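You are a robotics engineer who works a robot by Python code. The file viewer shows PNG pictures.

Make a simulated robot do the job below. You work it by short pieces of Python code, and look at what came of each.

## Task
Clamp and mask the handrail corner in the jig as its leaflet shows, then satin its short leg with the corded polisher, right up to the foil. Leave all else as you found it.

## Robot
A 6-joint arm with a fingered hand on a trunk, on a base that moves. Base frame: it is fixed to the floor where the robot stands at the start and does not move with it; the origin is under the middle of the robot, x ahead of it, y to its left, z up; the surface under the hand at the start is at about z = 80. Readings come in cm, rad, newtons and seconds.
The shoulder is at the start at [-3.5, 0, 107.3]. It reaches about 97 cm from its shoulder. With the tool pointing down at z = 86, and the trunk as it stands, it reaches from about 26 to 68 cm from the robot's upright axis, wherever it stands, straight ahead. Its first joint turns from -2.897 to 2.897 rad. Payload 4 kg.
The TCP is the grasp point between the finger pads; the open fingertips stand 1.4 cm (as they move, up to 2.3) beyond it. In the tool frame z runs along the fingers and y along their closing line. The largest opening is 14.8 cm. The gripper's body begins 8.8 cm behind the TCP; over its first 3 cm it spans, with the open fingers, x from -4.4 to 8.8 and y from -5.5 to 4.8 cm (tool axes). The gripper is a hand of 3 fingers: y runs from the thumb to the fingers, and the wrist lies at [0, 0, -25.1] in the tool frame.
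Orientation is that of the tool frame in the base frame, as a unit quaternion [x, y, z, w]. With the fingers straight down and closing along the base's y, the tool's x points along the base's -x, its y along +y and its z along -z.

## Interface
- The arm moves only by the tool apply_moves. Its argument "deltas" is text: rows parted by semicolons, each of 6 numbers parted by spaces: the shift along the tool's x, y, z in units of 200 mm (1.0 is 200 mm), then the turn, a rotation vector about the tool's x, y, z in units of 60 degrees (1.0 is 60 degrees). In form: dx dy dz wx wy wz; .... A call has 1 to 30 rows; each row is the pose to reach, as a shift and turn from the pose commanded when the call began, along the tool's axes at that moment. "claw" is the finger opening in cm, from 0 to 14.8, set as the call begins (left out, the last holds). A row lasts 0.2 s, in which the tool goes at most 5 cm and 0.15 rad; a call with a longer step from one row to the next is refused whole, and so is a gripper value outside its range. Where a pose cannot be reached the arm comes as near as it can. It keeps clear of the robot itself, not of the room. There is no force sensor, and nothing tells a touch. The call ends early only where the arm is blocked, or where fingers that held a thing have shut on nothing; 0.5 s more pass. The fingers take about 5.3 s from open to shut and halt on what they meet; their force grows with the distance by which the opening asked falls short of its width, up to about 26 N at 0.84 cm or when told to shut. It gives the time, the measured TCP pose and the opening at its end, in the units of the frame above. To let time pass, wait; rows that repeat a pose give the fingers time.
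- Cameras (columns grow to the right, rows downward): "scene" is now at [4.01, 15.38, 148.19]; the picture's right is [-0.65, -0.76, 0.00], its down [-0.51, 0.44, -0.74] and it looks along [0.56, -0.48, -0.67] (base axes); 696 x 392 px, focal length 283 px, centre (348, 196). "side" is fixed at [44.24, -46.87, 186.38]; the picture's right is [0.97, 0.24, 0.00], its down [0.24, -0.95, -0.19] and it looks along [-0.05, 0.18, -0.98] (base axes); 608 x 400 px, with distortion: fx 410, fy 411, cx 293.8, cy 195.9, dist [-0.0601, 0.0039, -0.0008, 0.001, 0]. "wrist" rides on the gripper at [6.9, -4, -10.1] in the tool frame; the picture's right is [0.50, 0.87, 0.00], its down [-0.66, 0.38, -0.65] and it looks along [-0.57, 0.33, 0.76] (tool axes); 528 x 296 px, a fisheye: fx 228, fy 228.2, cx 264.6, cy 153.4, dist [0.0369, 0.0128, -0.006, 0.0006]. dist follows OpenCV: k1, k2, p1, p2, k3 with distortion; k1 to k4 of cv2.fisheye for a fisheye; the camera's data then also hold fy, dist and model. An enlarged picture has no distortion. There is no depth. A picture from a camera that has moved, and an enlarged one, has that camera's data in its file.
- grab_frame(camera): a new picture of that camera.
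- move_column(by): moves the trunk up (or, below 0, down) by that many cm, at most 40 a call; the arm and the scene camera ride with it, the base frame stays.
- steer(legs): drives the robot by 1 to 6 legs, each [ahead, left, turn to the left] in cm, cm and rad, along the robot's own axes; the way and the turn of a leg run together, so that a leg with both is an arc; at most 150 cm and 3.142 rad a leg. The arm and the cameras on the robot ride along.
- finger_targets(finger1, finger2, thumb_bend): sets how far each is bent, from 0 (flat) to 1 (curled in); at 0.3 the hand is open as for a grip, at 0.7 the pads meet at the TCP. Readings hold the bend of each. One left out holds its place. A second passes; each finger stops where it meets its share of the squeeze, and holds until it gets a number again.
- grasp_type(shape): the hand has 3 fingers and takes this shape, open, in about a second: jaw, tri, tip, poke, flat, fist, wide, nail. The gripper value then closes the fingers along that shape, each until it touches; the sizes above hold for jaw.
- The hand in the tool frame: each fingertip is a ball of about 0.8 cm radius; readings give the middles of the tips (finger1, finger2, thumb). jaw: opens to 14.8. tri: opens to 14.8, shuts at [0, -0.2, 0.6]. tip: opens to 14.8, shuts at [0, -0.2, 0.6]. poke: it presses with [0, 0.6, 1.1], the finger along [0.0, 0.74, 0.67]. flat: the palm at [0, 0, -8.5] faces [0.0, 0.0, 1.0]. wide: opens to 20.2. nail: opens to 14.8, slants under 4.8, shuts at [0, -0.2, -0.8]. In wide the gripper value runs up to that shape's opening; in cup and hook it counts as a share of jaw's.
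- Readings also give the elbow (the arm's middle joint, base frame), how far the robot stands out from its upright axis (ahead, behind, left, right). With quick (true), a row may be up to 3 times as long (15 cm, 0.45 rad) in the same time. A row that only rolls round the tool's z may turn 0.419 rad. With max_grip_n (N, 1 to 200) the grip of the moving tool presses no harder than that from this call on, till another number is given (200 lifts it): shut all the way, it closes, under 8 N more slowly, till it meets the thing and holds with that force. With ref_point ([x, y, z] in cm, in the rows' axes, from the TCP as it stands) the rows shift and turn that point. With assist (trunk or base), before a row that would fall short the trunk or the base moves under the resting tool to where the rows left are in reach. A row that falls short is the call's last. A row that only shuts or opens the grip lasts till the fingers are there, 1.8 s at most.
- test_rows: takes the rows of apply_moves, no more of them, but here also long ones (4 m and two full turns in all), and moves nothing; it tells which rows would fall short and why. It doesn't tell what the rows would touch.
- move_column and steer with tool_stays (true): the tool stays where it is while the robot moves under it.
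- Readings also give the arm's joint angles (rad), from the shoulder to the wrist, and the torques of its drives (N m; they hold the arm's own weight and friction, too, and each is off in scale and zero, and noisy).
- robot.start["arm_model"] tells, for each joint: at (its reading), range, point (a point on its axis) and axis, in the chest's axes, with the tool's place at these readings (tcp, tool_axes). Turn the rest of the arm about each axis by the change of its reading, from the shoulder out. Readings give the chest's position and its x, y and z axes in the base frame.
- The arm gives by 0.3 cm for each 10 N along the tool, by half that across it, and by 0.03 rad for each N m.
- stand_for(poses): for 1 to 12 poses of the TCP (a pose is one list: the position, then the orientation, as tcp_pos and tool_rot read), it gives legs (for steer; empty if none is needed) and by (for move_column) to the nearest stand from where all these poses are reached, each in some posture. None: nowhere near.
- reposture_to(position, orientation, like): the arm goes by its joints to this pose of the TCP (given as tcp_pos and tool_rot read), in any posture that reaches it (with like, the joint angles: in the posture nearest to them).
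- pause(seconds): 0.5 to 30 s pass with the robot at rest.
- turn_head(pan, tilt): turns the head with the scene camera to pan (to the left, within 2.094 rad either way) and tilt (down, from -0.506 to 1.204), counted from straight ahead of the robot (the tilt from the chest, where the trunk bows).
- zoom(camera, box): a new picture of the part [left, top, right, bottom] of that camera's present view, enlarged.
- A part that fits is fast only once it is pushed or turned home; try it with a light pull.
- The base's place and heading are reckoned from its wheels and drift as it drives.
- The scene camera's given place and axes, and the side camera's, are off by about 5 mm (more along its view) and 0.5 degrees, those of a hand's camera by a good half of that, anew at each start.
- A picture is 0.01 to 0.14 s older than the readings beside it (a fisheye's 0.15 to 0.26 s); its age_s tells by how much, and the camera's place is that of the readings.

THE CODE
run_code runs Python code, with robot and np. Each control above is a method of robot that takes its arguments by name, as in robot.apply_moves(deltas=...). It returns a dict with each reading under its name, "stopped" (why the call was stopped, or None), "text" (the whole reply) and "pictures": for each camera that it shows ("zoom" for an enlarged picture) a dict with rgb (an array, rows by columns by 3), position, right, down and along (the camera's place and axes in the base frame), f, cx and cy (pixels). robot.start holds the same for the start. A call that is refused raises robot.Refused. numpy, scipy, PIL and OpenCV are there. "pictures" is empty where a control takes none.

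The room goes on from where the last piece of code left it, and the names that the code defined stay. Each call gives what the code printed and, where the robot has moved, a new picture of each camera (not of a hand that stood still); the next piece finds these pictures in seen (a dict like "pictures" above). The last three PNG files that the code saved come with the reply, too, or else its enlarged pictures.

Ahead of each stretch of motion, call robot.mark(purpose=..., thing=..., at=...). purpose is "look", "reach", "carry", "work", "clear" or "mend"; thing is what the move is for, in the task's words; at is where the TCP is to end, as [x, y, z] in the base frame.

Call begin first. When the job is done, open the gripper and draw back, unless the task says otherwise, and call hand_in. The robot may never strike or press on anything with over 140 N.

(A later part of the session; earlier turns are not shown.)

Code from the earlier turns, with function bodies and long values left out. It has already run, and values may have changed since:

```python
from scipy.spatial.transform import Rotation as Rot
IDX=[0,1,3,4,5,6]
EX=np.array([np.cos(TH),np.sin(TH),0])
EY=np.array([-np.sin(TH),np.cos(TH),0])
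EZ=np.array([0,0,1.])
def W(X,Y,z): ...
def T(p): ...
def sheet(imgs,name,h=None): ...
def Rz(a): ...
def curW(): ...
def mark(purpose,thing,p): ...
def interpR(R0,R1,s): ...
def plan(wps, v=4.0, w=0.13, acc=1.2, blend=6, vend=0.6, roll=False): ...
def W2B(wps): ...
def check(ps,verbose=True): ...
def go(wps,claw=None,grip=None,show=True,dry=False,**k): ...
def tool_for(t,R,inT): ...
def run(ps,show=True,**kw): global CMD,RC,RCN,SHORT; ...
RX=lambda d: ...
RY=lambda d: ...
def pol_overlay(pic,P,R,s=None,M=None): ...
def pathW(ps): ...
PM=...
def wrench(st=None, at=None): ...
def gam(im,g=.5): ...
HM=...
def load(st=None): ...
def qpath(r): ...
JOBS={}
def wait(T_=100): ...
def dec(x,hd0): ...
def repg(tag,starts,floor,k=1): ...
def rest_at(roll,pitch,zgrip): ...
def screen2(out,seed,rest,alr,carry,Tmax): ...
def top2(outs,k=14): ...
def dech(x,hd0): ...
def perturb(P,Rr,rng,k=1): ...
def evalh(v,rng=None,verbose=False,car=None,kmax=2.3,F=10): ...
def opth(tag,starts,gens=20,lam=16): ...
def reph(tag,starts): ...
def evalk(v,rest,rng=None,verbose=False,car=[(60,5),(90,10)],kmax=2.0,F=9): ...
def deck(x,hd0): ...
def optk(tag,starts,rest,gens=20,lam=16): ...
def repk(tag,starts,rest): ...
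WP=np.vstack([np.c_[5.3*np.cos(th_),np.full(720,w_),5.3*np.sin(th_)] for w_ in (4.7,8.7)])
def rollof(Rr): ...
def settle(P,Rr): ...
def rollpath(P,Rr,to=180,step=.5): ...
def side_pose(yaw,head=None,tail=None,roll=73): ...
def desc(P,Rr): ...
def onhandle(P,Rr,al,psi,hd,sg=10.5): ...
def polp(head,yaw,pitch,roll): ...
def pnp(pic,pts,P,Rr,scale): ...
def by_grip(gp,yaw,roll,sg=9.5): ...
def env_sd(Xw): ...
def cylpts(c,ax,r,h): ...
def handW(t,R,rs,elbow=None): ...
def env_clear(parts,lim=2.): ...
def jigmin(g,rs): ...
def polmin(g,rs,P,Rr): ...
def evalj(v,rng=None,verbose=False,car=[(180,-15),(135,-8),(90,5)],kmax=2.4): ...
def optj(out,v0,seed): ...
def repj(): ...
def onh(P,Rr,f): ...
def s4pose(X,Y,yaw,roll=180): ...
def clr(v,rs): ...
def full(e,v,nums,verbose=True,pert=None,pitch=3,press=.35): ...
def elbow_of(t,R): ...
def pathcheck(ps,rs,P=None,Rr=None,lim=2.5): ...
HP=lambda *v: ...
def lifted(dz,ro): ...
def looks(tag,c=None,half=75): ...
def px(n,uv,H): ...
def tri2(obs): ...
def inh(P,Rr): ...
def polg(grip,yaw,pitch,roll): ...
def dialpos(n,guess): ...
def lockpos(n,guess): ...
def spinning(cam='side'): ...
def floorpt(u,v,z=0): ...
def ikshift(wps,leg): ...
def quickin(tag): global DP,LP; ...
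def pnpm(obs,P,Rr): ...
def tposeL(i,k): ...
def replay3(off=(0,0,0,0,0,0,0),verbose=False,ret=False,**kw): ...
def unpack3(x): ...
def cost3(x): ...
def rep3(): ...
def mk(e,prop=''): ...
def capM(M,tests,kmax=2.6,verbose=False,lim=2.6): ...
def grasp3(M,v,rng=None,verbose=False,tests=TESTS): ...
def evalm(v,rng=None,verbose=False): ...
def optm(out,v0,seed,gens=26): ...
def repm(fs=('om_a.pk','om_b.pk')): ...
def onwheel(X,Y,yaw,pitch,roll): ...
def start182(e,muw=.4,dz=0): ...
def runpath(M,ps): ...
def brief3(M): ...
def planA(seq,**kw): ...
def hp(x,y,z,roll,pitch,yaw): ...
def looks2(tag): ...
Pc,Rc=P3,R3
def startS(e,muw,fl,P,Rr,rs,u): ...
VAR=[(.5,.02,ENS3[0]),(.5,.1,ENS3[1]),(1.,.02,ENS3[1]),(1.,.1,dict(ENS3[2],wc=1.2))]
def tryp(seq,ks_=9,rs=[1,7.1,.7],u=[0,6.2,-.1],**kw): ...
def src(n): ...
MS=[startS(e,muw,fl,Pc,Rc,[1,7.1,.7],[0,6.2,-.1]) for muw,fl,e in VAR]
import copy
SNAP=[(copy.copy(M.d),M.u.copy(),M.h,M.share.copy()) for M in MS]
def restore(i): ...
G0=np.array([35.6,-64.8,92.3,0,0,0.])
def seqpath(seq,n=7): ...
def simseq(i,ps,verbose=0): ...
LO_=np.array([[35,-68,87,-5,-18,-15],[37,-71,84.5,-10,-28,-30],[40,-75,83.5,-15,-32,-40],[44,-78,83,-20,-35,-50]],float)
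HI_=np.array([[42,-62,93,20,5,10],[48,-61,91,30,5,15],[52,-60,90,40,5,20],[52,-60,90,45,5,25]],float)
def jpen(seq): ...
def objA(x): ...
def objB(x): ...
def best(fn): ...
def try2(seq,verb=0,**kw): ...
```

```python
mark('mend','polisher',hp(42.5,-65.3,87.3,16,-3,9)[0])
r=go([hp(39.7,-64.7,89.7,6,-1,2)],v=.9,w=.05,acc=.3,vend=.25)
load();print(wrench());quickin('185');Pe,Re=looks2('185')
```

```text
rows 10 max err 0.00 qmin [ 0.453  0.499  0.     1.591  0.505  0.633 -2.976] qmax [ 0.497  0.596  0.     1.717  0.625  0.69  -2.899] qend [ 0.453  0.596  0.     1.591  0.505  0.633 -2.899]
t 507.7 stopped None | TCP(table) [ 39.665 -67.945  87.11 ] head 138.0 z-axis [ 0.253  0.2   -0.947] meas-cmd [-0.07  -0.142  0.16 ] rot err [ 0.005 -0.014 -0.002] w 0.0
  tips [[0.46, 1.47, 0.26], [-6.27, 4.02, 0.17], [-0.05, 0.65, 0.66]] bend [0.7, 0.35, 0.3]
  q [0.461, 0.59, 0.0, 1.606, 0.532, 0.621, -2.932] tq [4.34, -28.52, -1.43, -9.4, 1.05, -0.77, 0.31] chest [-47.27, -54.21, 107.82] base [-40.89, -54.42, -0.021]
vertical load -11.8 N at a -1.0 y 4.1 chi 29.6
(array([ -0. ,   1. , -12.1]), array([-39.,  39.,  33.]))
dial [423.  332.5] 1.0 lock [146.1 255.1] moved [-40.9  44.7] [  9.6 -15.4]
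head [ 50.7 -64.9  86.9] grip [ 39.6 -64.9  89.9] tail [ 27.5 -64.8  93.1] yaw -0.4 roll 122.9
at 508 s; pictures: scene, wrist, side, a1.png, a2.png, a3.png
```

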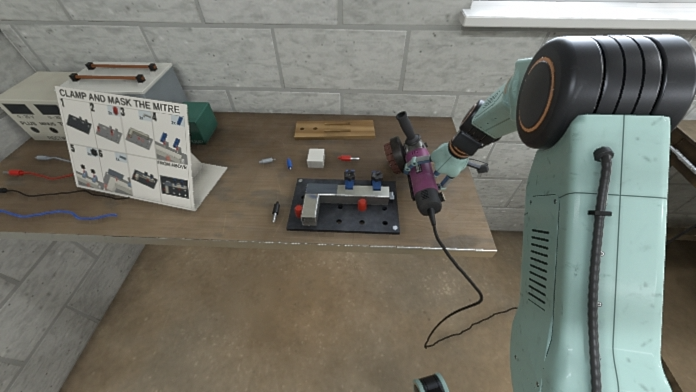

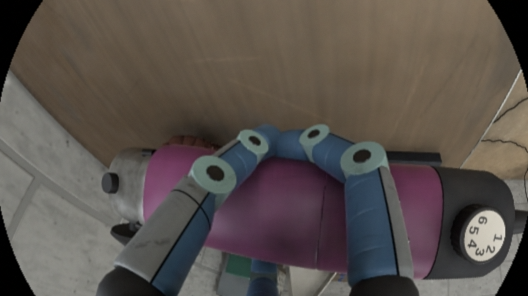

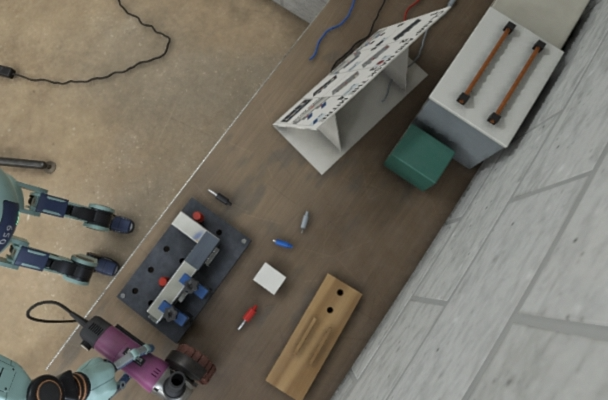

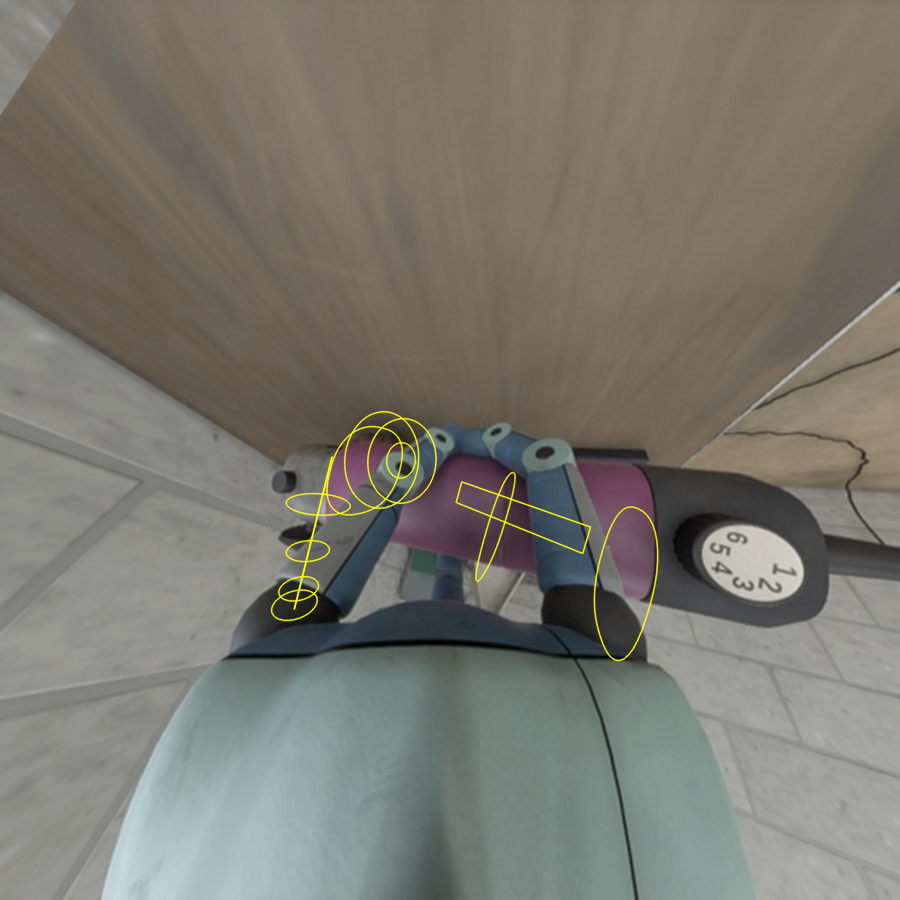

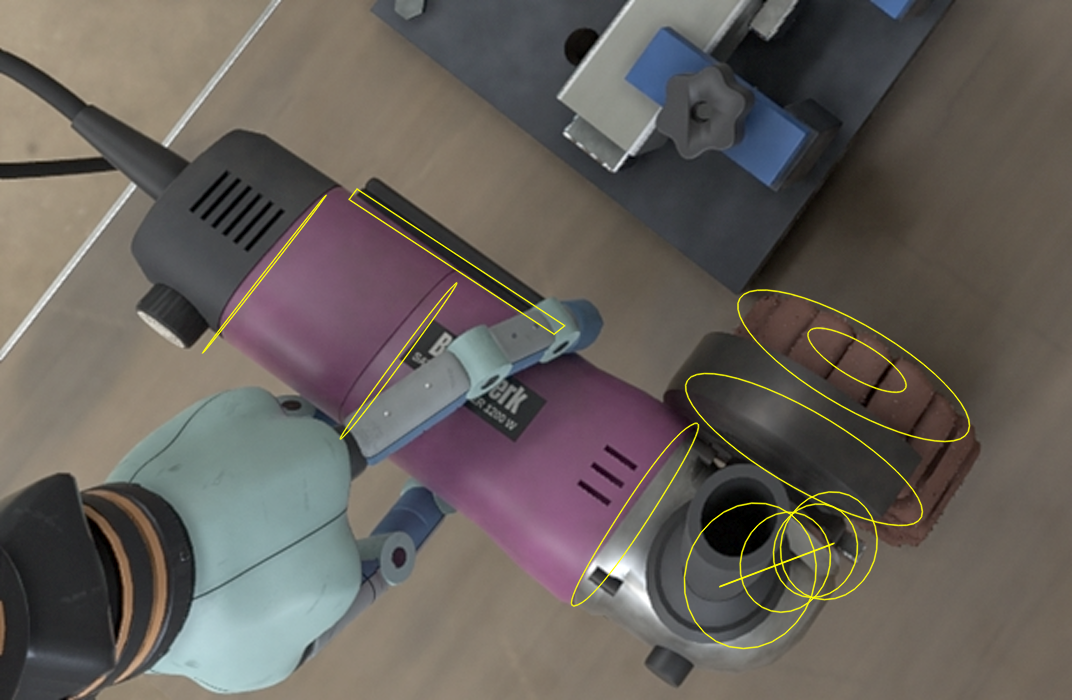

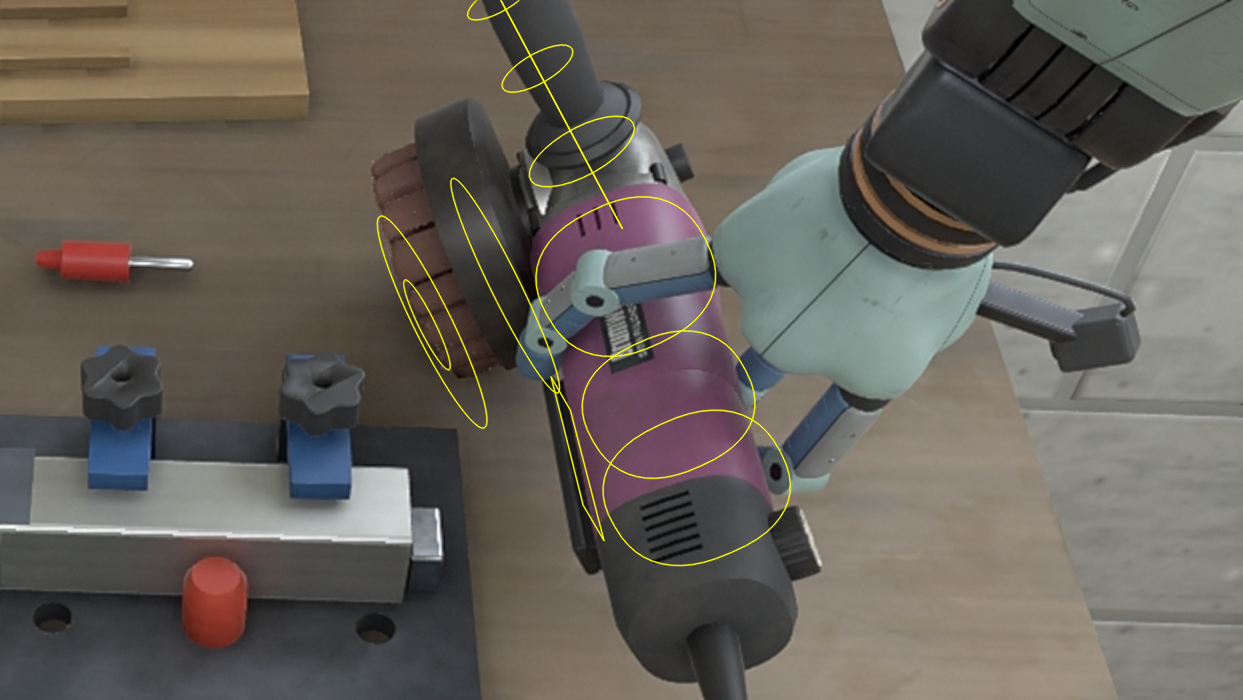

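```python
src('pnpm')
Pn,Rn=pnpm([('w185','dial',(755,563),900),('w185','lock',(279,481),900),('s185','htop',(741,509),700),('s185','dial',(163,328),700),('s185','lock',(660,678),700),('c185','dial',(809,539),700),('c185','lock',(687,160),700)],Pe,Re)[:2]
print(desc(Pn,Rn));inh(Pn,Rn);print((Pn+WP@Rn.T)[:,2].min())
sheet([gam(pol_overlay('s185',Pn,Rn,700,HM+PM),.8)],'a2')
```

```text
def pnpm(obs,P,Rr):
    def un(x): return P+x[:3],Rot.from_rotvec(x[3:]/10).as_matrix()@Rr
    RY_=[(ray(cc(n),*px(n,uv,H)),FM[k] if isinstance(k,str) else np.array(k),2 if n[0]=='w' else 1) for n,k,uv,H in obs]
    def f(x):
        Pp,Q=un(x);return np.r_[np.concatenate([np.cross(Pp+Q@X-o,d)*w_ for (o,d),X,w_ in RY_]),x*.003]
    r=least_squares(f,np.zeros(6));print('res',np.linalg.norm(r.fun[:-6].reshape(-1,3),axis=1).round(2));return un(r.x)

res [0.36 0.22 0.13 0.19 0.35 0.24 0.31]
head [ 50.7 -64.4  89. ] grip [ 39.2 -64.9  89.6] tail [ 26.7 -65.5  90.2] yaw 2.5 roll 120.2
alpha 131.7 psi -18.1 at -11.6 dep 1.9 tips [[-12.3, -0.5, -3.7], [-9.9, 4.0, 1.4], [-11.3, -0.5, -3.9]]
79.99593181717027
at 508 s; pictures: a2.png
```

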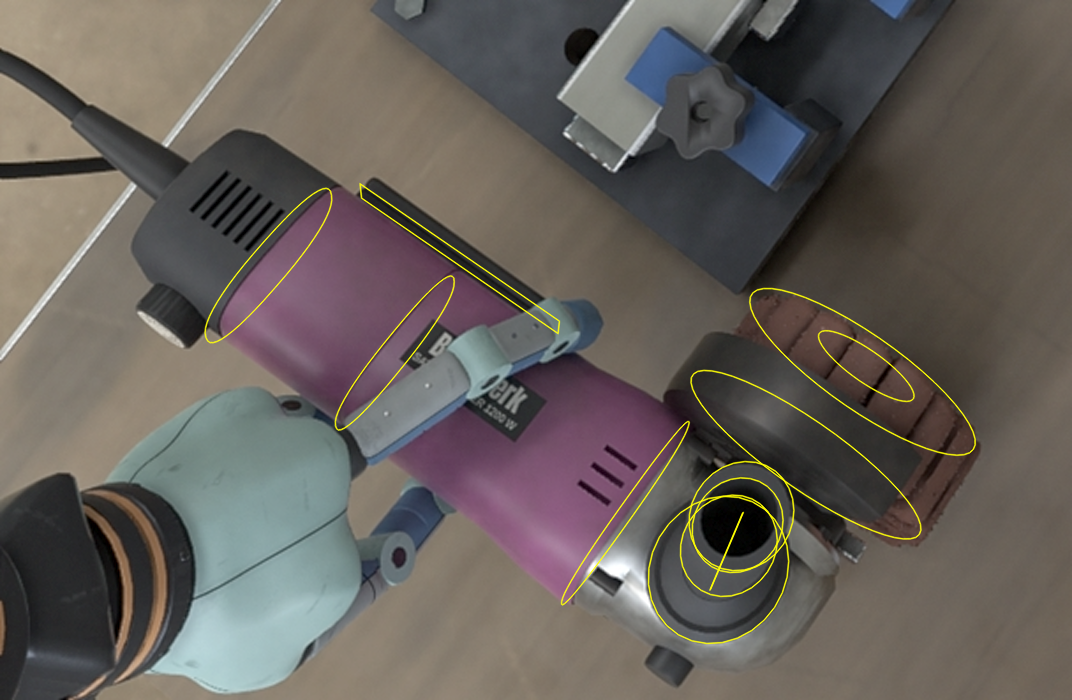

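```python
Pold,Rold=Pc,Rc
Pc,Rc=Pn,Rn;PIN=inh(Pc,Rc);load()
gold=hp(*G0);gnow=curW()
def startG(e,muw,fl,P,Rr,g,rs=[1,7.1,.7],u=[0,6.2,-.1]):
    M=M4(fl=fl,**e);M.m.geom_size[M.m.geom('tail').id,0]=.0325;M.m.geom_friction[M.m.geom('wheel').id,0]=muw;P=P+EZ*(80.0-(P+WP@Rr.T)[:,2].min());M.place(g,(P,Rr),rs);M.u=np.array(u,float);M.num=np.array([-.1,0,-.1]);dv=M.m.body_dofadr[M.pb]
    for i in range(3): M.d.ctrl[3*i:3*i+3]=qpath(M.u[i])
    M.m.dof_damping[dv:dv+6]=[3000,3000,3000,20,20,20];M.step(.5);M.m.dof_damping[dv:dv+6]=0;M.step(.4);return M
stp=[(gold[0]*(1-f)+gnow[0]*f,interpR(gold[1],gnow[1],f)) for f in np.linspace(.1,1,10)]
print(MS[0].p,MS[0].m.opt.noslip_iterations,MS[0].m.opt.impratio,MS[0].m.geom_friction[MS[0].m.geom('tail').id])
for j in (0,1,3):
    for mu in (.5,.6,.7,.9):
        muw,fl,e=VAR[j];e=dict(e,mu=mu,mup=max(mu,e['mup']))
        M=startG(e,muw,fl,Pold,Rold,gold);b0=brief3(M);runpath(M,stp);M.step(.5);P,Rr=M.pol();print(j,mu,b0[:20],'->',brief3(M),'dep %.1f'%-((P-Rr[:,0]*11.5-M.h[0])@M.h[1])[2])
```

```text
alpha 131.7 psi -18.1 at -11.6 dep 1.9 tips [[-12.3, -0.5, -3.7], [-9.9, 4.0, 1.4], [-11.3, -0.5, -3.9]]
vertical load -11.8 N at a -5.4 y 4.0 chi 29.6
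{'mu': np.float64(0.39244433925517663), 'mup': np.float64(0.4986061577399959), 'Wt': 23.6, 'Mo': 188, 'wc': 1.2, 'ks': 1.0, 'kl': np.float64(20.14359510564025), 't2': np.float64(3.0), 'st': np.float64(22.38510019662258), 'sf': np.float64(16.146404417976278), 'rb': np.float64(2.932263207798791), 'tl': 2.2, 'tors': 0.0, 'ka': np.float64(48.27076390835653), 'kb': np.float64(12.433761665308136), 't1': np.float64(4.750826836795431), 'trav': np.float64(0.4), 'fp': np.float64(7.001019871761311), 'fr': np.float64(1.25), 'rst': 1, 'fl': 0.02} 2 30.0 [0.392 0.    0.   ]
0 0.5 al134 psi-29 load15  -> al124 psi-16 load15 pad0.13 head [ 50.8 -65.2  88.2] grip [ 39.3 -65.1  88.5] tail [ 26.8 -65.1  88.8] yaw -0.2 roll 112.2 dep 0.8
0 0.6 al134 psi-29 load15  -> al126 psi-16 load14 pad0.09 head [ 50.9 -64.7  88.4] grip [ 39.4 -65.2  88.7] tail [ 26.9 -65.7  89. ] yaw 2.4 roll 114.4 dep 1.0
0 0.7 al134 psi-29 load15  -> al126 psi-17 load12 pad0.06 head [ 50.9 -64.6  88.5] grip [ 39.4 -65.3  88.8] tail [ 27.  -66.1  89.1] yaw 3.6 roll 115.3 dep 1.1
0 0.9 al134 psi-29 load15  -> al127 psi-17 load10 pad-0.00 head [ 51.  -64.3  88.6] grip [ 39.5 -65.3  88.9] tail [ 27.1 -66.4  89.2] yaw 5.0 roll 116.7 dep 1.2
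1 0.5 al134 psi-29 load15  -> al126 psi-16 load15 pad0.04 head [ 50.8 -64.7  88.4] grip [ 39.3 -65.2  88.6] tail [ 26.8 -65.7  88.8] yaw 2.4 roll 114.6 dep 1.0
1 0.6 al134 psi-29 load15  -> al126 psi-16 load14 pad0.05 head [ 50.8 -64.6  88.5] grip [ 39.4 -65.2  88.7] tail [ 26.9 -66.   88.9] yaw 3.4 roll 115.3 dep 1.1
1 0.7 al134 psi-29 load15  -> al127 psi-17 load13 pad0.03 head [ 50.8 -64.4  88.6] grip [ 39.4 -65.3  88.8] tail [ 26.9 -66.3  89.1] yaw 4.6 roll 116.1 dep 1.2
1 0.9 al134 psi-29 load16  -> al128 psi-17 load10 pad0.00 head [ 50.9 -64.1  88.7] grip [ 39.5 -65.3  88.9] tail [ 27.1 -66.6  89.2] yaw 6.1 roll 117.6 dep 1.3
3 0.5 al133 psi-29 load15  -> al121 psi-13 load18 pad-0.00 head [ 50.5 -65.9  87.7] grip [ 39.  -64.8  87.6] tail [ 26.6 -63.6  87.5] yaw -5.6 roll 107.5 dep -0.0
3 0.6 al134 psi-29 load15  -> al124 psi-17 load16 pad0.03 head [ 50.7 -65.1  88.2] grip [ 39.3 -65.3  88.6] tail [ 26.8 -65.4  89. ] yaw 0.8 roll 112.4 dep 1.0
3 0.7 al133 psi-29 load15  -> al125 psi-17 load14 pad0.00 head [ 50.8 -64.8  88.3] grip [ 39.3 -65.3  88.7] tail [ 26.9 -65.8  89.2] yaw 2.4 roll 113.7 dep 1.1
3 0.9 al134 psi-29 load15  -> al126 psi-17 load12 pad-0.00 head [ 50.9 -64.5  88.5] grip [ 39.5 -65.4  88.9] tail [ 27.  -66.3  89.3] yaw 4.2 roll 115.1 dep 1.2
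at 508 s; pictures: none, as the robot has not moved
```

```python
def pw(cx,cy,yaw,pitch,roll):
    Q=Rz(np.radians(yaw))@RY(pitch)@RX(-roll)@np.c_[EX,EZ,-EY];A=WP@Q.T;return W(cx,cy,80)-A[A[:,2].argmin()],Q
A=Pc+WP@Rc.T;print(T(A[A[:,2].argmin()]),len(WP))
VAR2=[(VAR[0][0],VAR[0][1],dict(VAR[0][2],mu=.6,mup=.6)),(1.,.05,dict(VAR[1][2],mu=.52,mup=.57)),(.7,.1,dict(VAR[1][2],mu=.7,mup=.7)),(1.,.1,dict(VAR[3][2],mu=.7,mup=.7))]
def reinit(P,Rr,**k):
    global MS,SNAP
    MS=[startG(e,muw,fl,P,Rr,curW(),**k) for muw,fl,e in VAR2];SNAP=[(copy.copy(M.d),M.u.copy(),M.h,M.share.copy()) for M in MS]
    for M in MS: print(brief3(M))
reinit(Pc,Rc)
def try3(wps,verb=0,who=(0,),**kw):
    pb=plan(W2B(wps),**dict(dict(v=1.2,w=.06,acc=.3,vend=.25,blend=3),**kw));check(pb);ps=pathW(pb)
    for i in range(4):
        o=simseq(i,ps,verb if i in who else 0);print('  ',{k:np.round(v,2 if k=='pad' else 1).tolist() for k,v in o.items()})
    return pb
K1=pw(57.5,-59.8,-3,1,124);K2=settle(*pw(58,-60.2,14,-14,128))[:2]
rp=rollpath(*K2);Ks=[min(rp,key=lambda x:abs(x[0]-a))[1:] for a in (140,152,165,180)]
for K in [K1,K2]+Ks: print(desc(*K))
pb=try3([tool_for(*K,PIN) for K in [K1,K2]+Ks],4,(0,1))
```

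```text
[ 50.307 -59.607  79.996] 1440
al130 psi-18 load15 pad-0.00 head [ 50.7 -64.7  88.8] grip [ 39.2 -65.4  89.3] tail [ 26.8 -66.2  89.8] yaw 3.6 roll 118.6
al129 psi-17 load16 pad-0.00 head [ 50.7 -64.9  88.7] grip [ 39.2 -65.4  89.2] tail [ 26.7 -65.9  89.7] yaw 2.4 roll 117.4
al130 psi-18 load15 pad-0.00 head [ 50.6 -64.7  88.8] grip [ 39.2 -65.4  89.3] tail [ 26.7 -66.3  89.8] yaw 3.9 roll 119.0
al128 psi-18 load15 pad-0.00 head [ 50.7 -65.1  88.6] grip [ 39.2 -65.4  89.2] tail [ 26.7 -65.8  89.9] yaw 1.6 roll 115.8
head [ 57.3 -64.   89.3] grip [ 45.9 -63.4  89.5] tail [ 33.4 -62.8  89.7] yaw -3.0 roll 124.0
head [ 58.  -64.1  89.4] grip [ 47.3 -66.8  86.4] tail [ 35.6 -69.7  83.1] yaw 14.0 roll 127.8
head [ 57.2 -62.2  90. ] grip [ 46.7 -65.5  86.7] tail [ 35.3 -69.1  83.1] yaw 17.4 roll 140.2
head [ 56.5 -60.3  90.2] grip [ 46.2 -64.2  86.8] tail [ 35.1 -68.5  83.1] yaw 20.9 roll 152.2
head [ 55.7 -58.3  90.1] grip [ 45.7 -62.9  86.7] tail [ 34.8 -67.9  83.1] yaw 24.6 roll 164.7
head [ 54.7 -56.   89.8] grip [ 45.  -61.4  86.6] tail [ 34.5 -67.2  83.1] yaw 28.8 roll 179.9
rows 33 max err 11.87 qmin [ 0.331  0.6    0.     1.401  0.057 -0.475 -3.002] qmax [ 0.451  0.738  0.     1.898  0.538  0.633 -2.696] qend [ 0.333  0.609  0.     1.898  0.057 -0.475 -3.002]
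    3 al128 psi-16 load14 pad-0.00 head [ 52.5 -64.7  88.8] grip [ 41.  -64.9  89.1] tail [ 28.5 -65.2  89.3] yaw 1.2 roll 118.5 dep 1.7 v 2 fb 0
    7 al127 psi-18 load16 pad-0.00 head [ 56.2 -64.5  88.9] grip [ 44.7 -64.3  88.9] tail [ 32.2 -64.2  89. ] yaw -0.7 roll 119.5 dep 1.7 v 2 fb 0
    11 al127 psi-19 load16 pad-0.00 head [ 58.  -64.3  89. ] grip [ 46.6 -65.5  87.7] tail [ 34.3 -66.7  86.2] yaw 5.8 roll 120.6 dep 1.7 v 5 fb 0
    15 al123 psi-19 load-10 pad-0.00 head [ 58.2 -64.3  89. ] grip [ 47.3 -66.8  86.2] tail [ 35.5 -69.5  83.1] yaw 12.8 roll 121.6 dep 1.5 v 5 fb 0
    19 al122 psi-20 load-32 pad-0.00 head [ 57.5 -62.6  89.7] grip [ 46.9 -65.6  86.5] tail [ 35.3 -68.8  83.1] yaw 15.7 roll 133.1 dep 1.4 v 5 fb 0
    23 al122 psi-20 load-36 pad-0.00 head [ 56.7 -60.4  90.1] grip [ 46.3 -64.1  86.8] tail [ 35.1 -68.1  83.1] yaw 19.7 roll 147.4 dep 1.5 v 5 fb 0
    27 al122 psi-20 load-3 pad-0.00 head [ 55.8 -58.3  90.1] grip [ 45.7 -62.7  86.8] tail [ 34.8 -67.5  83.1] yaw 23.7 roll 160.7 dep 1.5 v 5 fb 0
    31 al122 psi-20 load14 pad-0.00 head [ 55.2 -57.1  90. ] grip [ 45.3 -61.9  86.7] tail [ 34.6 -67.2  83.1] yaw 26.1 roll 168.5 dep 1.5 v 5 fb 0
   {'v': 5.1, 'fb': 0, 'pad': 0, 'jig': 0, 'head': [55.1, -56.9, 90.0], 'tail': [34.5, -67.2, 83.1], 'roll': 169.6, 'yaw': 26.5}
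    3 al128 psi-16 load15 pad-0.00 head [ 52.4 -64.8  88.7] grip [ 40.9 -64.9  88.9] tail [ 28.4 -64.9  89.2] yaw 0.2 roll 117.5 dep 1.5 v 2 fb 0
    7 al127 psi-18 load15 pad-0.00 head [ 56.2 -64.6  88.9] grip [ 44.7 -64.3  88.8] tail [ 32.2 -63.9  88.7] yaw -1.8 roll 119.0 dep 1.6 v 2 fb 0
    11 al127 psi-18 load16 pad-0.00 head [ 58.  -64.6  88.9] grip [ 46.6 -65.4  87.4] tail [ 34.2 -66.3  85.7] yaw 4.1 roll 120.0 dep 1.4 v 5 fb 0
    15 al123 psi-20 load-10 pad-0.00 head [ 58.4 -64.7  88.8] grip [ 47.4 -66.7  86.1] tail [ 35.4 -68.9  83.1] yaw 10.2 roll 119.7 dep 1.4 v 5 fb 0
    19 al121 psi-20 load-28 pad-0.00 head [ 57.8 -63.   89.6] grip [ 47.  -65.5  86.5] tail [ 35.3 -68.3  83.1] yaw 13.1 roll 131.2 dep 1.4 v 5 fb 0
    23 al121 psi-21 load-25 pad-0.00 head [ 56.9 -60.8  90.1] grip [ 46.4 -64.1  86.8] tail [ 35.  -67.6  83.1] yaw 17.1 roll 145.2 dep 1.4 v 5 fb 0
    27 al121 psi-21 load-6 pad-0.00 head [ 56.1 -58.7  90.2] grip [ 45.8 -62.7  86.8] tail [ 34.7 -67.   83.1] yaw 21.1 roll 158.4 dep 1.4 v 5 fb 0
    31 al121 psi-21 load2 pad-0.00 head [ 55.6 -57.5  90. ] grip [ 45.5 -61.9  86.7] tail [ 34.5 -66.7  83.1] yaw 23.6 roll 165.8 dep 1.4 v 5 fb 0
   {'v': 5.5, 'fb': 0, 'pad': 0, 'jig': 0, 'head': [55.5, -57.3, 90.0], 'tail': [34.5, -66.6, 83.1], 'roll': 166.9, 'yaw': 23.9}
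   {'v': 5.1, 'fb': 0, 'pad': 0, 'jig': 0, 'head': [54.9, -56.6, 89.9], 'tail': [34.7, -67.6, 83.1], 'roll': 171.0, 'yaw': 28.6}
   {'v': 5.4, 'fb': 0, 'pad': 0, 'jig': 0, 'head': [55.5, -57.5, 90.0], 'tail': [34.4, -66.6, 83.1], 'roll': 165.7, 'yaw': 23.4}
at 508 s; pictures: none, as the robot has not moved
```

```python
def Qof(yaw,pitch,roll): return Rz(np.radians(yaw))@RY(pitch)@RX(-roll)@np.c_[EX,EZ,-EY]
def ypr(Rr): 
    a=T(Rr[:,0]);return np.array([np.degrees(np.arctan2(a[1],a[0])),-np.degrees(np.arcsin(a[2])),rollof(Rr)])
def restpitch(roll):
    Q=Qof(0,-14,roll)
    for _ in range(3):
        p=ypr(settle(W(50,-65,90),Q)[1])[1];Q=Qof(0,p,roll)
    return p
RPs=np.arange(70,186,2.);RPv=np.array([restpitch(r_) for r_ in RPs])
def barrow(P,Rr,keys,n=12):
    # keys: (travel, yaw, pitch above rest, roll)
    y,p,r_=ypr(Rr);K=np.r_[[[0,y,p-np.interp(r_,RPs,RPv),r_]],keys];out=[]
    for i in range(len(keys)):
        for f in np.arange(1,n+1)/n:
            k=K[i]*(1-f)+K[i+1]*f;Q=Qof(k[1],k[2]+np.interp(k[3],RPs,RPv),k[3]);A=P+WP@Rr.T;a=A[A[:,2].argmin()];t_=np.cross(Rr[:,1],EZ);t_/=np.linalg.norm(t_)
            P=a+Q@Rr.T@(P-a)+t_*(K[i+1,0]-K[i,0])/n;Rr=Q;P=P+EZ*(80-(P+WP@Rr.T)[:,2].min());out.append((P,Rr))
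    return out
def pinpsi(d):
    # the hold after the polisher has pivoted nose-up by d degrees about the fingers' contact line
    t,R=curW();P,Rr=t+R@PIN[0],R@PIN[1];c=P-Rr[:,0]*10.8;ax=Rr@np.array([0,.72,.69]);Q=Rot.from_rotvec(ax*np.radians(d)).as_matrix()
    if (Q@Rr[:,0])[2]<Rr[2,0] and d>0: Q=Q.T
    return R.T@(c+Q@(P-c)-t),R.T@Q@Rr
keys=[(5,7,0,128),(10,10,0,150),(13.5,11,0,168),(16,11,0,180)]
bp=barrow(Pc,Rc,keys);PI2=pinpsi(8)
for K in bp[5::6]: print(desc(*K))
wps=[tool_for(*K,pinpsi(4) if i==0 else PI2) for i,K in enumerate(bp[5::6])]
pb=try3(wps,4,(1,));e,Q=check(pb,False);print(Q[::2][:,IDX].round(2))
```

```text
head [ 51.8 -63.8  89.3] grip [ 40.4 -64.7  88. ] tail [ 28.1 -65.8  86.7] yaw 4.7 roll 124.1
head [ 52.9 -63.4  89.4] grip [ 41.9 -64.7  86.4] tail [ 29.9 -66.2  83.1] yaw 7.0 roll 128.0
head [ 54.9 -61.9  90. ] grip [ 43.9 -63.6  86.7] tail [ 32.1 -65.3  83.1] yaw 8.5 roll 139.0
head [ 56.9 -60.6  90.2] grip [ 46.  -62.5  86.8] tail [ 34.3 -64.6  83.1] yaw 10.0 roll 150.0
head [ 58.2 -59.8  90.2] grip [ 47.4 -61.8  86.8] tail [ 35.7 -63.9  83.1] yaw 10.5 roll 159.0
head [ 59.5 -59.2  90. ] grip [ 48.7 -61.3  86.7] tail [ 37.  -63.6  83.1] yaw 11.0 roll 168.0
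head [ 60.3 -59.2  89.9] grip [ 49.4 -61.3  86.6] tail [ 37.7 -63.6  83.1] yaw 11.0 roll 174.0
head [ 60.6 -59.5  89.8] grip [ 49.8 -61.6  86.6] tail [ 38.  -63.9  83.1] yaw 11.0 roll 180.0
rows 25 max err 0.83 qmin [ 0.046  0.597  0.     1.254 -1.249  0.258 -3.002] qmax [ 0.452  0.876  0.     1.64   0.545  0.934 -1.408] qend [ 0.046  0.876  0.     1.254 -1.249  0.934 -1.408]
   {'v': 7.1, 'fb': 0, 'pad': 0.0, 'jig': 0, 'head': [60.5, -60.4, 90.0], 'tail': [37.7, -64.0, 83.1], 'roll': 169.1, 'yaw': 8.9}
    3 al128 psi-15 load15 pad-0.00 head [ 51.5 -64.6  88.8] grip [ 40.  -65.2  88.1] tail [ 27.6 -65.7  87.3] yaw 2.6 roll 118.9 dep 1.6 v 4 fb 0
    7 al126 psi-11 load-2 pad-0.00 head [ 53.4 -64.1  89.2] grip [ 42.3 -64.9  86.3] tail [ 30.3 -65.8  83.1] yaw 4.4 roll 124.3 dep 1.7 v 8 fb 0
    11 al125 psi-11 load10 pad-0.00 head [ 55.7 -62.4  89.9] grip [ 44.8 -63.6  86.6] tail [ 32.8 -64.8  83.1] yaw 6.1 roll 137.3 dep 1.7 v 8 fb 0
    15 al124 psi-11 load10 pad-0.00 head [ 57.9 -60.9  90.2] grip [ 47.  -62.4  86.8] tail [ 35.2 -64.   83.1] yaw 7.9 roll 150.6 dep 1.7 v 8 fb 0
    19 al121 psi-11 load1 pad-0.00 head [ 59.6 -60.1  90.1] grip [ 48.8 -61.8  86.8] tail [ 36.9 -63.7  83.1] yaw 8.8 roll 160.3 dep 1.8 v 8 fb 0
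    23 al115 psi-11 load-0 pad-0.00 head [ 60.3 -60.3  90.1] grip [ 49.4 -62.   86.8] tail [ 37.6 -63.8  83.1] yaw 8.7 roll 161.9 dep 1.7 v 8 fb 0
   {'v': 7.6, 'fb': 0, 'pad': 0.0, 'jig': 0, 'head': [60.4, -60.4, 90.1], 'tail': [37.7, -63.8, 83.1], 'roll': 161.8, 'yaw': 8.7}
   {'v': 7.0, 'fb': 0, 'pad': 0, 'jig': 0, 'head': [60.5, -60.1, 90.0], 'tail': [37.9, -64.3, 83.1], 'roll': 169.0, 'yaw': 10.5}
   {'v': 7.1, 'fb': 0, 'pad': 0, 'jig': 0, 'head': [60.3, -60.4, 90.1], 'tail': [37.6, -63.8, 83.1], 'roll': 160.6, 'yaw': 8.5}
[[ 0.45  0.6   1.59  0.51  0.62 -2.91]
 [ 0.45  0.6   1.61  0.53  0.57 -2.96]
 [ 0.43  0.61  1.62  0.54  0.48 -3.  ]
 [ 0.4   0.63  1.63  0.5   0.36 -3.  ]
 [ 0.36  0.63  1.63  0.26  0.27 -2.79]
 [ 0.3   0.64  1.6  -0.3   0.27 -2.23]
 [ 0.24  0.66  1.55 -0.72  0.35 -1.82]
 [ 0.19  0.69  1.5  -0.95  0.47 -1.61]
 [ 0.14  0.74  1.43 -1.07  0.6  -1.5 ]
 [ 0.1   0.79  1.36 -1.15  0.73 -1.45]
 [ 0.07  0.83  1.31 -1.2   0.83 -1.43]
 [ 0.05  0.86  1.27 -1.23  0.9  -1.41]
 [ 0.05  0.88  1.25 -1.25  0.93 -1.41]]
at 508 s; pictures: none, as the robot has not moved
```

```python
for keys in ([(4,-5,11,122),(8,-2,0,127),(11.5,3,0,148),(13.5,8,0,168),(15,10,0,180)],[(3.5,-7,12,122),(7.5,-1,0,127),(11,4,0,148),(12.5,9,0,168),(13.5,12,0,180)]):
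    bp=barrow(Pc,Rc,keys)
    for K in bp[11::12]: print(desc(*K))
    wps=[tool_for(*K,pinpsi(min(8,2*(i+1)))) for i,K in enumerate(bp[5::6])]
    pb=try3(wps,4,(1,));e,Q=check(pb,False);print(Q[::2][:,IDX].round(2))
```

```text
head [ 53.1 -64.2  89.1] grip [ 41.6 -63.2  88.5] tail [ 29.2 -62.1  87.8] yaw -5.0 roll 122.0
head [ 55.3 -64.   89.4] grip [ 44.2 -63.6  86.4] tail [ 32.2 -63.2  83.1] yaw -2.0 roll 127.0
head [ 58.3 -61.5  90.2] grip [ 47.3 -62.1  86.8] tail [ 35.3 -62.7  83.1] yaw 3.0 roll 148.0
head [ 59.7 -59.1  90. ] grip [ 48.8 -60.7  86.7] tail [ 37.  -62.3  83.1] yaw 8.0 roll 168.0
head [ 60.3 -58.5  89.8] grip [ 49.4 -60.4  86.6] tail [ 37.6 -62.5  83.1] yaw 10.0 roll 180.0
rows 26 max err 0.00 qmin [ 0.024  0.597  0.     1.24  -1.228  0.306 -2.888] qmax [ 0.449  0.883  0.     1.597  0.505  0.966 -1.404] qend [ 0.024  0.883  0.     1.24  -1.228  0.966 -1.404]
   {'v': 7.6, 'fb': 0, 'pad': 0, 'jig': 0, 'head': [60.2, -59.6, 89.9], 'tail': [37.4, -62.4, 83.1], 'roll': 170.9, 'yaw': 6.8}
    3 al128 psi-15 load15 pad-0.00 head [ 52.1 -64.8  88.7] grip [ 40.6 -64.2  88.4] tail [ 28.2 -63.6  88.1] yaw -2.9 roll 117.9 dep 1.6 v 3 fb 0
    7 al128 psi-11 load14 pad0.01 head [ 54.9 -64.7  89.1] grip [ 43.8 -63.9  86.3] tail [ 31.7 -63.   83.3] yaw -4.1 roll 122.5 dep 1.7 v 8 fb 0
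    11 al126 psi-11 load10 pad-0.00 head [ 57.  -63.6  89.7] grip [ 45.9 -63.1  86.5] tail [ 33.9 -62.5  83.1] yaw -2.6 roll 133.1 dep 1.7 v 8 fb 0
    15 al125 psi-12 load-11 pad-0.00 head [ 58.5 -61.9  90.1] grip [ 47.6 -62.1  86.8] tail [ 35.6 -62.3  83.1] yaw 0.9 roll 147.0 dep 1.7 v 8 fb 0
    19 al124 psi-12 load-4 pad-0.00 head [ 59.5 -60.3  90.1] grip [ 48.6 -61.2  86.8] tail [ 36.7 -62.1  83.1] yaw 4.4 roll 159.6 dep 1.7 v 8 fb 0
    23 al121 psi-12 load1 pad-0.00 head [ 60.1 -59.8  90.1] grip [ 49.1 -60.9  86.7] tail [ 37.2 -62.1  83.1] yaw 5.8 roll 165.5 dep 1.6 v 8 fb 0
    27 al120 psi-13 load1 pad-0.00 head [ 60.2 -59.8  90. ] grip [ 49.2 -60.9  86.7] tail [ 37.3 -62.1  83.1] yaw 5.9 roll 166.4 dep 1.5 v 8 fb 0
   {'v': 7.9, 'fb': 0, 'pad': 0.01, 'jig': 0.2, 'head': [60.2, -59.8, 90.0], 'tail': [37.3, -62.1, 83.1], 'roll': 166.4, 'yaw': 5.9}
   {'v': 7.7, 'fb': 0, 'pad': 0.0, 'jig': 0, 'head': [60.2, -59.3, 89.9], 'tail': [37.5, -62.7, 83.1], 'roll': 171.2, 'yaw': 8.5}
   {'v': 7.7, 'fb': 0, 'pad': 0, 'jig': 0.3, 'head': [60.1, -59.8, 90.1], 'tail': [37.2, -62.1, 83.1], 'roll': 165.1, 'yaw': 5.6}
[[ 0.45  0.6   1.59  0.51  0.62 -2.89]
 [ 0.43  0.6   1.6   0.5   0.57 -2.84]
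 [ 0.4   0.61  1.59  0.46  0.51 -2.74]
 [ 0.38  0.64  1.59  0.44  0.39 -2.76]
 [ 0.35  0.66  1.57  0.24  0.31 -2.6 ]
 [ 0.3   0.67  1.54 -0.22  0.32 -2.17]
 [ 0.24  0.69  1.49 -0.57  0.39 -1.84]
 [ 0.19  0.71  1.45 -0.8   0.5  -1.65]
 [ 0.14  0.74  1.4  -0.95  0.61 -1.53]
 [ 0.1   0.79  1.35 -1.06  0.73 -1.47]
 [ 0.06  0.83  1.3  -1.14  0.83 -1.44]
 [ 0.04  0.86  1.27 -1.19  0.91 -1.42]
 [ 0.03  0.88  1.25 -1.22  0.95 -1.41]]
head [ 52.6 -64.2  89.1] grip [ 41.2 -62.8  88.7] tail [ 28.8 -61.3  88.2] yaw -7.0 roll 122.0
head [ 54.9 -64.   89.4] grip [ 43.8 -63.8  86.4] tail [ 31.7 -63.6  83.1] yaw -1.0 roll 127.0
head [ 57.8 -61.5  90.2] grip [ 46.8 -62.3  86.8] tail [ 34.9 -63.1  83.1] yaw 4.0 roll 148.0
head [ 58.8 -58.9  90. ] grip [ 47.9 -60.6  86.7] tail [ 36.1 -62.5  83.1] yaw 9.0 roll 168.0
head [ 59.  -57.7  89.8] grip [ 48.2 -60.   86.6] tail [ 36.5 -62.5  83.1] yaw 12.0 roll 180.0
rows 27 max err 0.00 qmin [ 0.017  0.593  0.     1.324 -1.275  0.296 -2.885] qmax [ 0.449  0.845  0.     1.606  0.503  0.934 -1.358] qend [ 0.017  0.845  0.     1.324 -1.275  0.934 -1.358]
   {'v': 7.2, 'fb': 0, 'pad': 0.01, 'jig': 0.1, 'head': [59.0, -58.7, 89.9], 'tail': [36.3, -62.5, 83.1], 'roll': 172.3, 'yaw': 9.5}
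    3 al128 psi-15 load15 pad-0.00 head [ 51.7 -64.8  88.7] grip [ 40.2 -64.2  88.6] tail [ 27.7 -63.5  88.5] yaw -3.2 roll 117.9 dep 1.6 v 3 fb 0
    7 al128 psi-12 load13 pad-0.00 head [ 54.  -64.7  89. ] grip [ 42.8 -63.8  86.8] tail [ 30.6 -62.8  84.4] yaw -4.7 roll 121.4 dep 1.7 v 7 fb 0
    11 al126 psi-11 load-17 pad-0.00 head [ 56.1 -64.   89.5] grip [ 45.1 -63.5  86.5] tail [ 33.  -63.   83.1] yaw -2.5 roll 129.8 dep 1.7 v 7 fb 0
    15 al125 psi-12 load10 pad-0.00 head [ 57.7 -62.2  90.1] grip [ 46.7 -62.4  86.7] tail [ 34.8 -62.6  83.1] yaw 1.0 roll 143.8 dep 1.7 v 7 fb 0
    19 al124 psi-12 load-6 pad-0.00 head [ 58.5 -60.4  90.2] grip [ 47.5 -61.3  86.8] tail [ 35.6 -62.2  83.1] yaw 4.6 roll 157.2 dep 1.7 v 7 fb 0
    23 al122 psi-13 load2 pad-0.00 head [ 58.9 -59.4  90.1] grip [ 48.  -60.7  86.7] tail [ 36.1 -62.1  83.1] yaw 6.8 roll 165.3 dep 1.6 v 7 fb 0
    27 al121 psi-13 load3 pad-0.00 head [ 59.  -59.1  90. ] grip [ 48.1 -60.5  86.7] tail [ 36.2 -62.1  83.1] yaw 7.4 roll 167.5 dep 1.6 v 7 fb 0
   {'v': 7.5, 'fb': 0, 'pad': 0.01, 'jig': 0.4, 'head': [59.0, -59.1, 90.0], 'tail': [36.2, -62.1, 83.1], 'roll': 167.5, 'yaw': 7.4}
   {'v': 7.3, 'fb': 0, 'pad': 0.0, 'jig': 0, 'head': [59.0, -58.5, 89.9], 'tail': [36.4, -62.8, 83.1], 'roll': 172.6, 'yaw': 10.8}
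   {'v': 7.3, 'fb': 0, 'pad': 0, 'jig': 0.4, 'head': [59.0, -59.2, 90.0], 'tail': [36.2, -62.2, 83.1], 'roll': 166.9, 'yaw': 7.6}
[[ 0.45  0.6   1.59  0.5   0.62 -2.88]
 [ 0.43  0.59  1.6   0.49  0.58 -2.83]
 [ 0.4   0.6   1.6   0.44  0.53 -2.69]
 [ 0.38  0.62  1.6   0.43  0.43 -2.72]
 [ 0.38  0.65  1.6   0.42  0.32 -2.79]
 [ 0.33  0.65  1.57  0.01  0.3  -2.4 ]
 [ 0.27  0.67  1.54 -0.43  0.34 -1.99]
 [ 0.22  0.69  1.49 -0.72  0.43 -1.73]
 [ 0.17  0.71  1.46 -0.92  0.54 -1.56]
 [ 0.12  0.75  1.42 -1.05  0.65 -1.47]
 [ 0.07  0.78  1.38 -1.15  0.77 -1.42]
 [ 0.04  0.81  1.35 -1.21  0.85 -1.39]
 [ 0.03  0.83  1.33 -1.25  0.9  -1.37]
 [ 0.02  0.84  1.32 -1.27  0.93 -1.36]]
at 508 s; pictures: none, as the robot has not moved
```

```python
for keys in ([(4.8,3.5,0,128),(9,14,0,147),(14.5,18,0,168),(18,16,0,180),(21,8,0,180)],):
    bp=barrow(Pc,Rc,keys)
    for K in bp[5::6]: print(desc(*K))
    wps=[tool_for(*K,pinpsi(min(8,4*(i+1)))) for i,K in enumerate(bp[5::6])]
    pb=try3(wps,4,(1,));e,Q=check(pb,False);print(Q[::2][:,IDX].round(2))
MS[1].show()
pathcheck(pb[::3],[1,7.3,0],lim=2.5)
```

```text
head [ 51.6 -63.8  89.3] grip [ 40.2 -64.4  88. ] tail [ 27.8 -65.1  86.7] yaw 3.0 roll 124.1
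head [ 52.5 -63.4  89.4] grip [ 41.4 -64.1  86.4] tail [ 29.4 -64.9  83.1] yaw 3.5 roll 128.0
head [ 54.3 -62.2  89.9] grip [ 43.4 -63.9  86.7] tail [ 31.6 -65.7  83.1] yaw 8.8 roll 137.5
head [ 56.1 -61.   90.1] grip [ 45.4 -63.7  86.8] tail [ 33.8 -66.6  83.1] yaw 14.0 roll 147.0
head [ 58.2 -60.   90.2] grip [ 47.7 -63.   86.8] tail [ 36.2 -66.3  83.1] yaw 16.0 roll 157.5
head [ 60.3 -59.4  90. ] grip [ 49.8 -62.8  86.7] tail [ 38.4 -66.5  83.1] yaw 18.0 roll 168.0
head [ 61.4 -59.7  89.9] grip [ 50.9 -62.9  86.6] tail [ 39.4 -66.4  83.1] yaw 17.0 roll 174.0
head [ 62.1 -60.4  89.8] grip [ 51.5 -63.4  86.6] tail [ 39.9 -66.7  83.1] yaw 16.0 roll 180.0
head [ 62.5 -62.   89.8] grip [ 51.7 -64.3  86.6] tail [ 39.9 -66.8  83.1] yaw 12.0 roll 180.0
head [ 62.8 -63.7  89.8] grip [ 51.8 -65.2  86.6] tail [ 40.  -66.9  83.1] yaw 8.0 roll 180.0
rows 27 max err 0.21 qmin [ 0.096  0.594  0.     1.146 -1.305  0.249 -3.002] qmax [ 0.451  0.926  0.     1.676  0.562  0.945 -1.442] qend [ 0.104  0.926  0.     1.146 -1.202  0.945 -1.481]
   {'v': 7.5, 'fb': 0, 'pad': 0.0, 'jig': 0, 'head': [62.5, -64.8, 90.1], 'tail': [39.6, -66.6, 83.1], 'roll': 163.4, 'yaw': 4.7}
    3 al128 psi-15 load14 pad-0.00 head [ 51.4 -64.6  88.8] grip [ 39.9 -64.9  88. ] tail [ 27.5 -65.3  87.1] yaw 1.5 roll 118.9 dep 1.6 v 4 fb 0
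    7 al126 psi-11 load0 pad-0.00 head [ 53.1 -64.2  89.2] grip [ 42.  -64.5  86.3] tail [ 29.9 -64.8  83.1] yaw 1.5 roll 124.1 dep 1.6 v 8 fb 0
    11 al123 psi-13 load7 pad-0.00 head [ 55.7 -63.2  89.7] grip [ 44.6 -64.1  86.5] tail [ 32.7 -65.1  83.1] yaw 4.6 roll 133.0 dep 1.8 v 8 fb 0
    15 al121 psi-14 load11 pad-0.00 head [ 58.3 -61.8  90.1] grip [ 47.5 -63.5  86.8] tail [ 35.7 -65.2  83.1] yaw 8.6 roll 145.6 dep 2.0 v 8 fb 0
    19 al115 psi-14 load3 pad-0.00 head [ 60.8 -61.3  90.2] grip [ 50.  -63.3  86.8] tail [ 38.3 -65.5  83.1] yaw 10.5 roll 153.6 dep 2.1 v 8 fb 0
    23 al101 psi-11 load-4 pad-0.00 head [ 61.8 -62.6  90.1] grip [ 51.  -64.4  86.8] tail [ 39.2 -66.4  83.1] yaw 9.4 roll 147.7 dep 2.1 v 8 fb 0
    27 al88 psi-11 load-7 pad-0.00 head [ 62.2 -64.6  89.8] grip [ 51.2 -65.8  86.6] tail [ 39.3 -67.1  83.1] yaw 6.2 roll 135.7 dep 1.6 v 8 fb 0
   {'v': 7.9, 'fb': 0, 'pad': 0.01, 'jig': 0, 'head': [62.2, -64.6, 89.8], 'tail': [39.3, -67.1, 83.1], 'roll': 135.7, 'yaw': 6.2}
   {'v': 7.5, 'fb': 0, 'pad': 0, 'jig': 0, 'head': [62.4, -64.1, 90.1], 'tail': [39.7, -67.2, 83.1], 'roll': 160.1, 'yaw': 7.7}
   {'v': 7.6, 'fb': 0, 'pad': 0, 'jig': 0, 'head': [62.3, -65.2, 89.6], 'tail': [39.3, -66.8, 83.1], 'roll': 131.1, 'yaw': 4.0}
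[[ 0.45  0.6   1.6   0.51  0.62 -2.91]
 [ 0.44  0.59  1.62  0.53  0.55 -2.94]
 [ 0.42  0.6   1.66  0.56  0.44 -3.  ]
 [ 0.39  0.61  1.68  0.54  0.3  -3.  ]
 [ 0.35  0.62  1.64  0.2   0.26 -2.72]
 [ 0.31  0.64  1.6  -0.24  0.25 -2.34]
 [ 0.27  0.66  1.56 -0.66  0.3  -1.97]
 [ 0.22  0.69  1.51 -0.95  0.39 -1.7 ]
 [ 0.18  0.74  1.44 -1.13  0.51 -1.57]
 [ 0.14  0.79  1.37 -1.23  0.63 -1.5 ]
 [ 0.11  0.84  1.3  -1.29  0.76 -1.45]
 [ 0.1   0.88  1.24 -1.29  0.86 -1.45]
 [ 0.1   0.91  1.18 -1.23  0.91 -1.47]
 [ 0.1   0.93  1.15 -1.2   0.94 -1.48]]
 headz 89.82 roll 136 al 88 psi -11.4 pad -0.00 [[-11.3, -3.8, -2.8], [-8.9, 3.6, -1.8], [-9.9, -3.4, -2.2]] r [1.26, 6.81, 0.5] z [1.2, 0.5, 0.9]
      {'tail-bench': '13/0.34', 'bench-wheel': '18/0.38', 'm0-barrel': '13/0.46', 'd0-d2': '17/0.13', 'm1-barrel': '19/0.50', 'm1-paddle': '9/0.55', 'm2-barrel': '2/0.52'}
0 [ 39.9 -67.8  86.8] wr [ 34. -72. 111.]  {}
1 [ 40.7 -67.6  86.1] wr [ 33. -72. 110.]  {}
2 [ 42.5 -67.4  84.8] wr [ 32. -69. 107.]  {}
3 [ 44.9 -67.4  85.5] wr [ 33. -66. 108.]  {}
4 [ 47.2 -67.1  86.3] wr [ 35. -63. 107.]  {}
5 [ 49.5 -66.6  86.9] wr [ 36. -58. 106.]  {}
6 [ 51.4 -66.5  87.5] wr [ 37. -55. 105.]  {}
7 [ 52.2 -66.9  88. ] wr [ 39. -52. 103.]  {'f2': {'bench': 2.31}}
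8 [ 52.2 -68.3  88. ] wr [ 40. -52. 103.]  {'f2': {'bench': 2.3}}
at 508 s; pictures: none, as the robot has not moved
```

```python
keys=[(4.8,3.,0,128),(8.6,13,0,150)]
bp=barrow(Pc,Rc,keys)
dz=[0,.35,.5,.5]
wps=[(lambda t,R:(t-EZ*dz[i],R))(*tool_for(*K,pinpsi(min(8,4*(i+1))))) for i,K in enumerate(bp[5::6])]
pb=try3(wps,0,v=1.0,w=.055)
print(desc(*bp[-1]))
mark('mend','polisher',wps[-1][0])
r=run(pb)
PI0=PIN;PIN=pinpsi(8)
Pe,Re=looks2('186');Pc,Rc=Pe,Re;load();print(wrench(),spinning())
```

```text
rows 16 max err 0.17 qmin [ 0.248  0.593  0.     1.597 -0.812  0.229 -3.002] qmax [ 0.45   0.647  0.     1.684  0.566  0.615 -1.783] qend [ 0.248  0.647  0.     1.608 -0.812  0.298 -1.783]
   {'v': 9.1, 'fb': 0, 'pad': 0, 'jig': 0, 'head': [55.4, -62.2, 90.0], 'tail': [32.5, -64.7, 83.1], 'roll': 139.9, 'yaw': 6.4}
   {'v': 9.6, 'fb': 0, 'pad': 0.01, 'jig': 0, 'head': [55.2, -62.4, 89.9], 'tail': [32.3, -64.5, 83.1], 'roll': 138.6, 'yaw': 5.4}
   {'v': 9.1, 'fb': 0, 'pad': 0, 'jig': 0, 'head': [55.3, -61.8, 90.0], 'tail': [32.6, -65.3, 83.1], 'roll': 142.2, 'yaw': 8.9}
   {'v': 9.2, 'fb': 0, 'pad': 0, 'jig': 0, 'head': [55.2, -62.6, 89.9], 'tail': [32.3, -64.4, 83.1], 'roll': 137.4, 'yaw': 4.6}
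head [ 55.5 -60.6  90.2] grip [ 44.8 -63.1  86.8] tail [ 33.1 -65.7  83.1] yaw 13.0 roll 150.0
t 511.3 stopped None | TCP(table) [ 45.633 -66.671  86.04 ] head 149.0 z-axis [ 0.5   -0.186 -0.846] meas-cmd [-0.391  0.006  0.225] rot err [-0.011 -0.012  0.001] w 0.0
  tips [[0.13, 2.27, 0.11], [-6.72, 3.75, -0.22], [-0.07, 1.09, 0.43]] bend [0.69, 0.33, 0.86]
  q [0.255, 0.634, 0.0, 1.618, -0.749, 0.29, -1.85] tq [2.66, -22.4, -1.63, -6.55, -0.11, -0.41, -0.08] chest [-47.3, -54.08, 107.73] base [-40.89, -54.41, -0.021]
head [ 55.1 -60.6  89.9] grip [ 44.4 -63.1  86.6] tail [ 32.7 -65.8  82.9] yaw 13.1 roll 149.1
vertical load -0.0 N at a 2163.4 y -1702.6 chi 2.6
(array([-2. , -0.2,  0.5]), array([ 81., 101.,  22.])) 0.3
at 511 s; pictures: scene, wrist, side, a1.png, a2.png, a3.png
```

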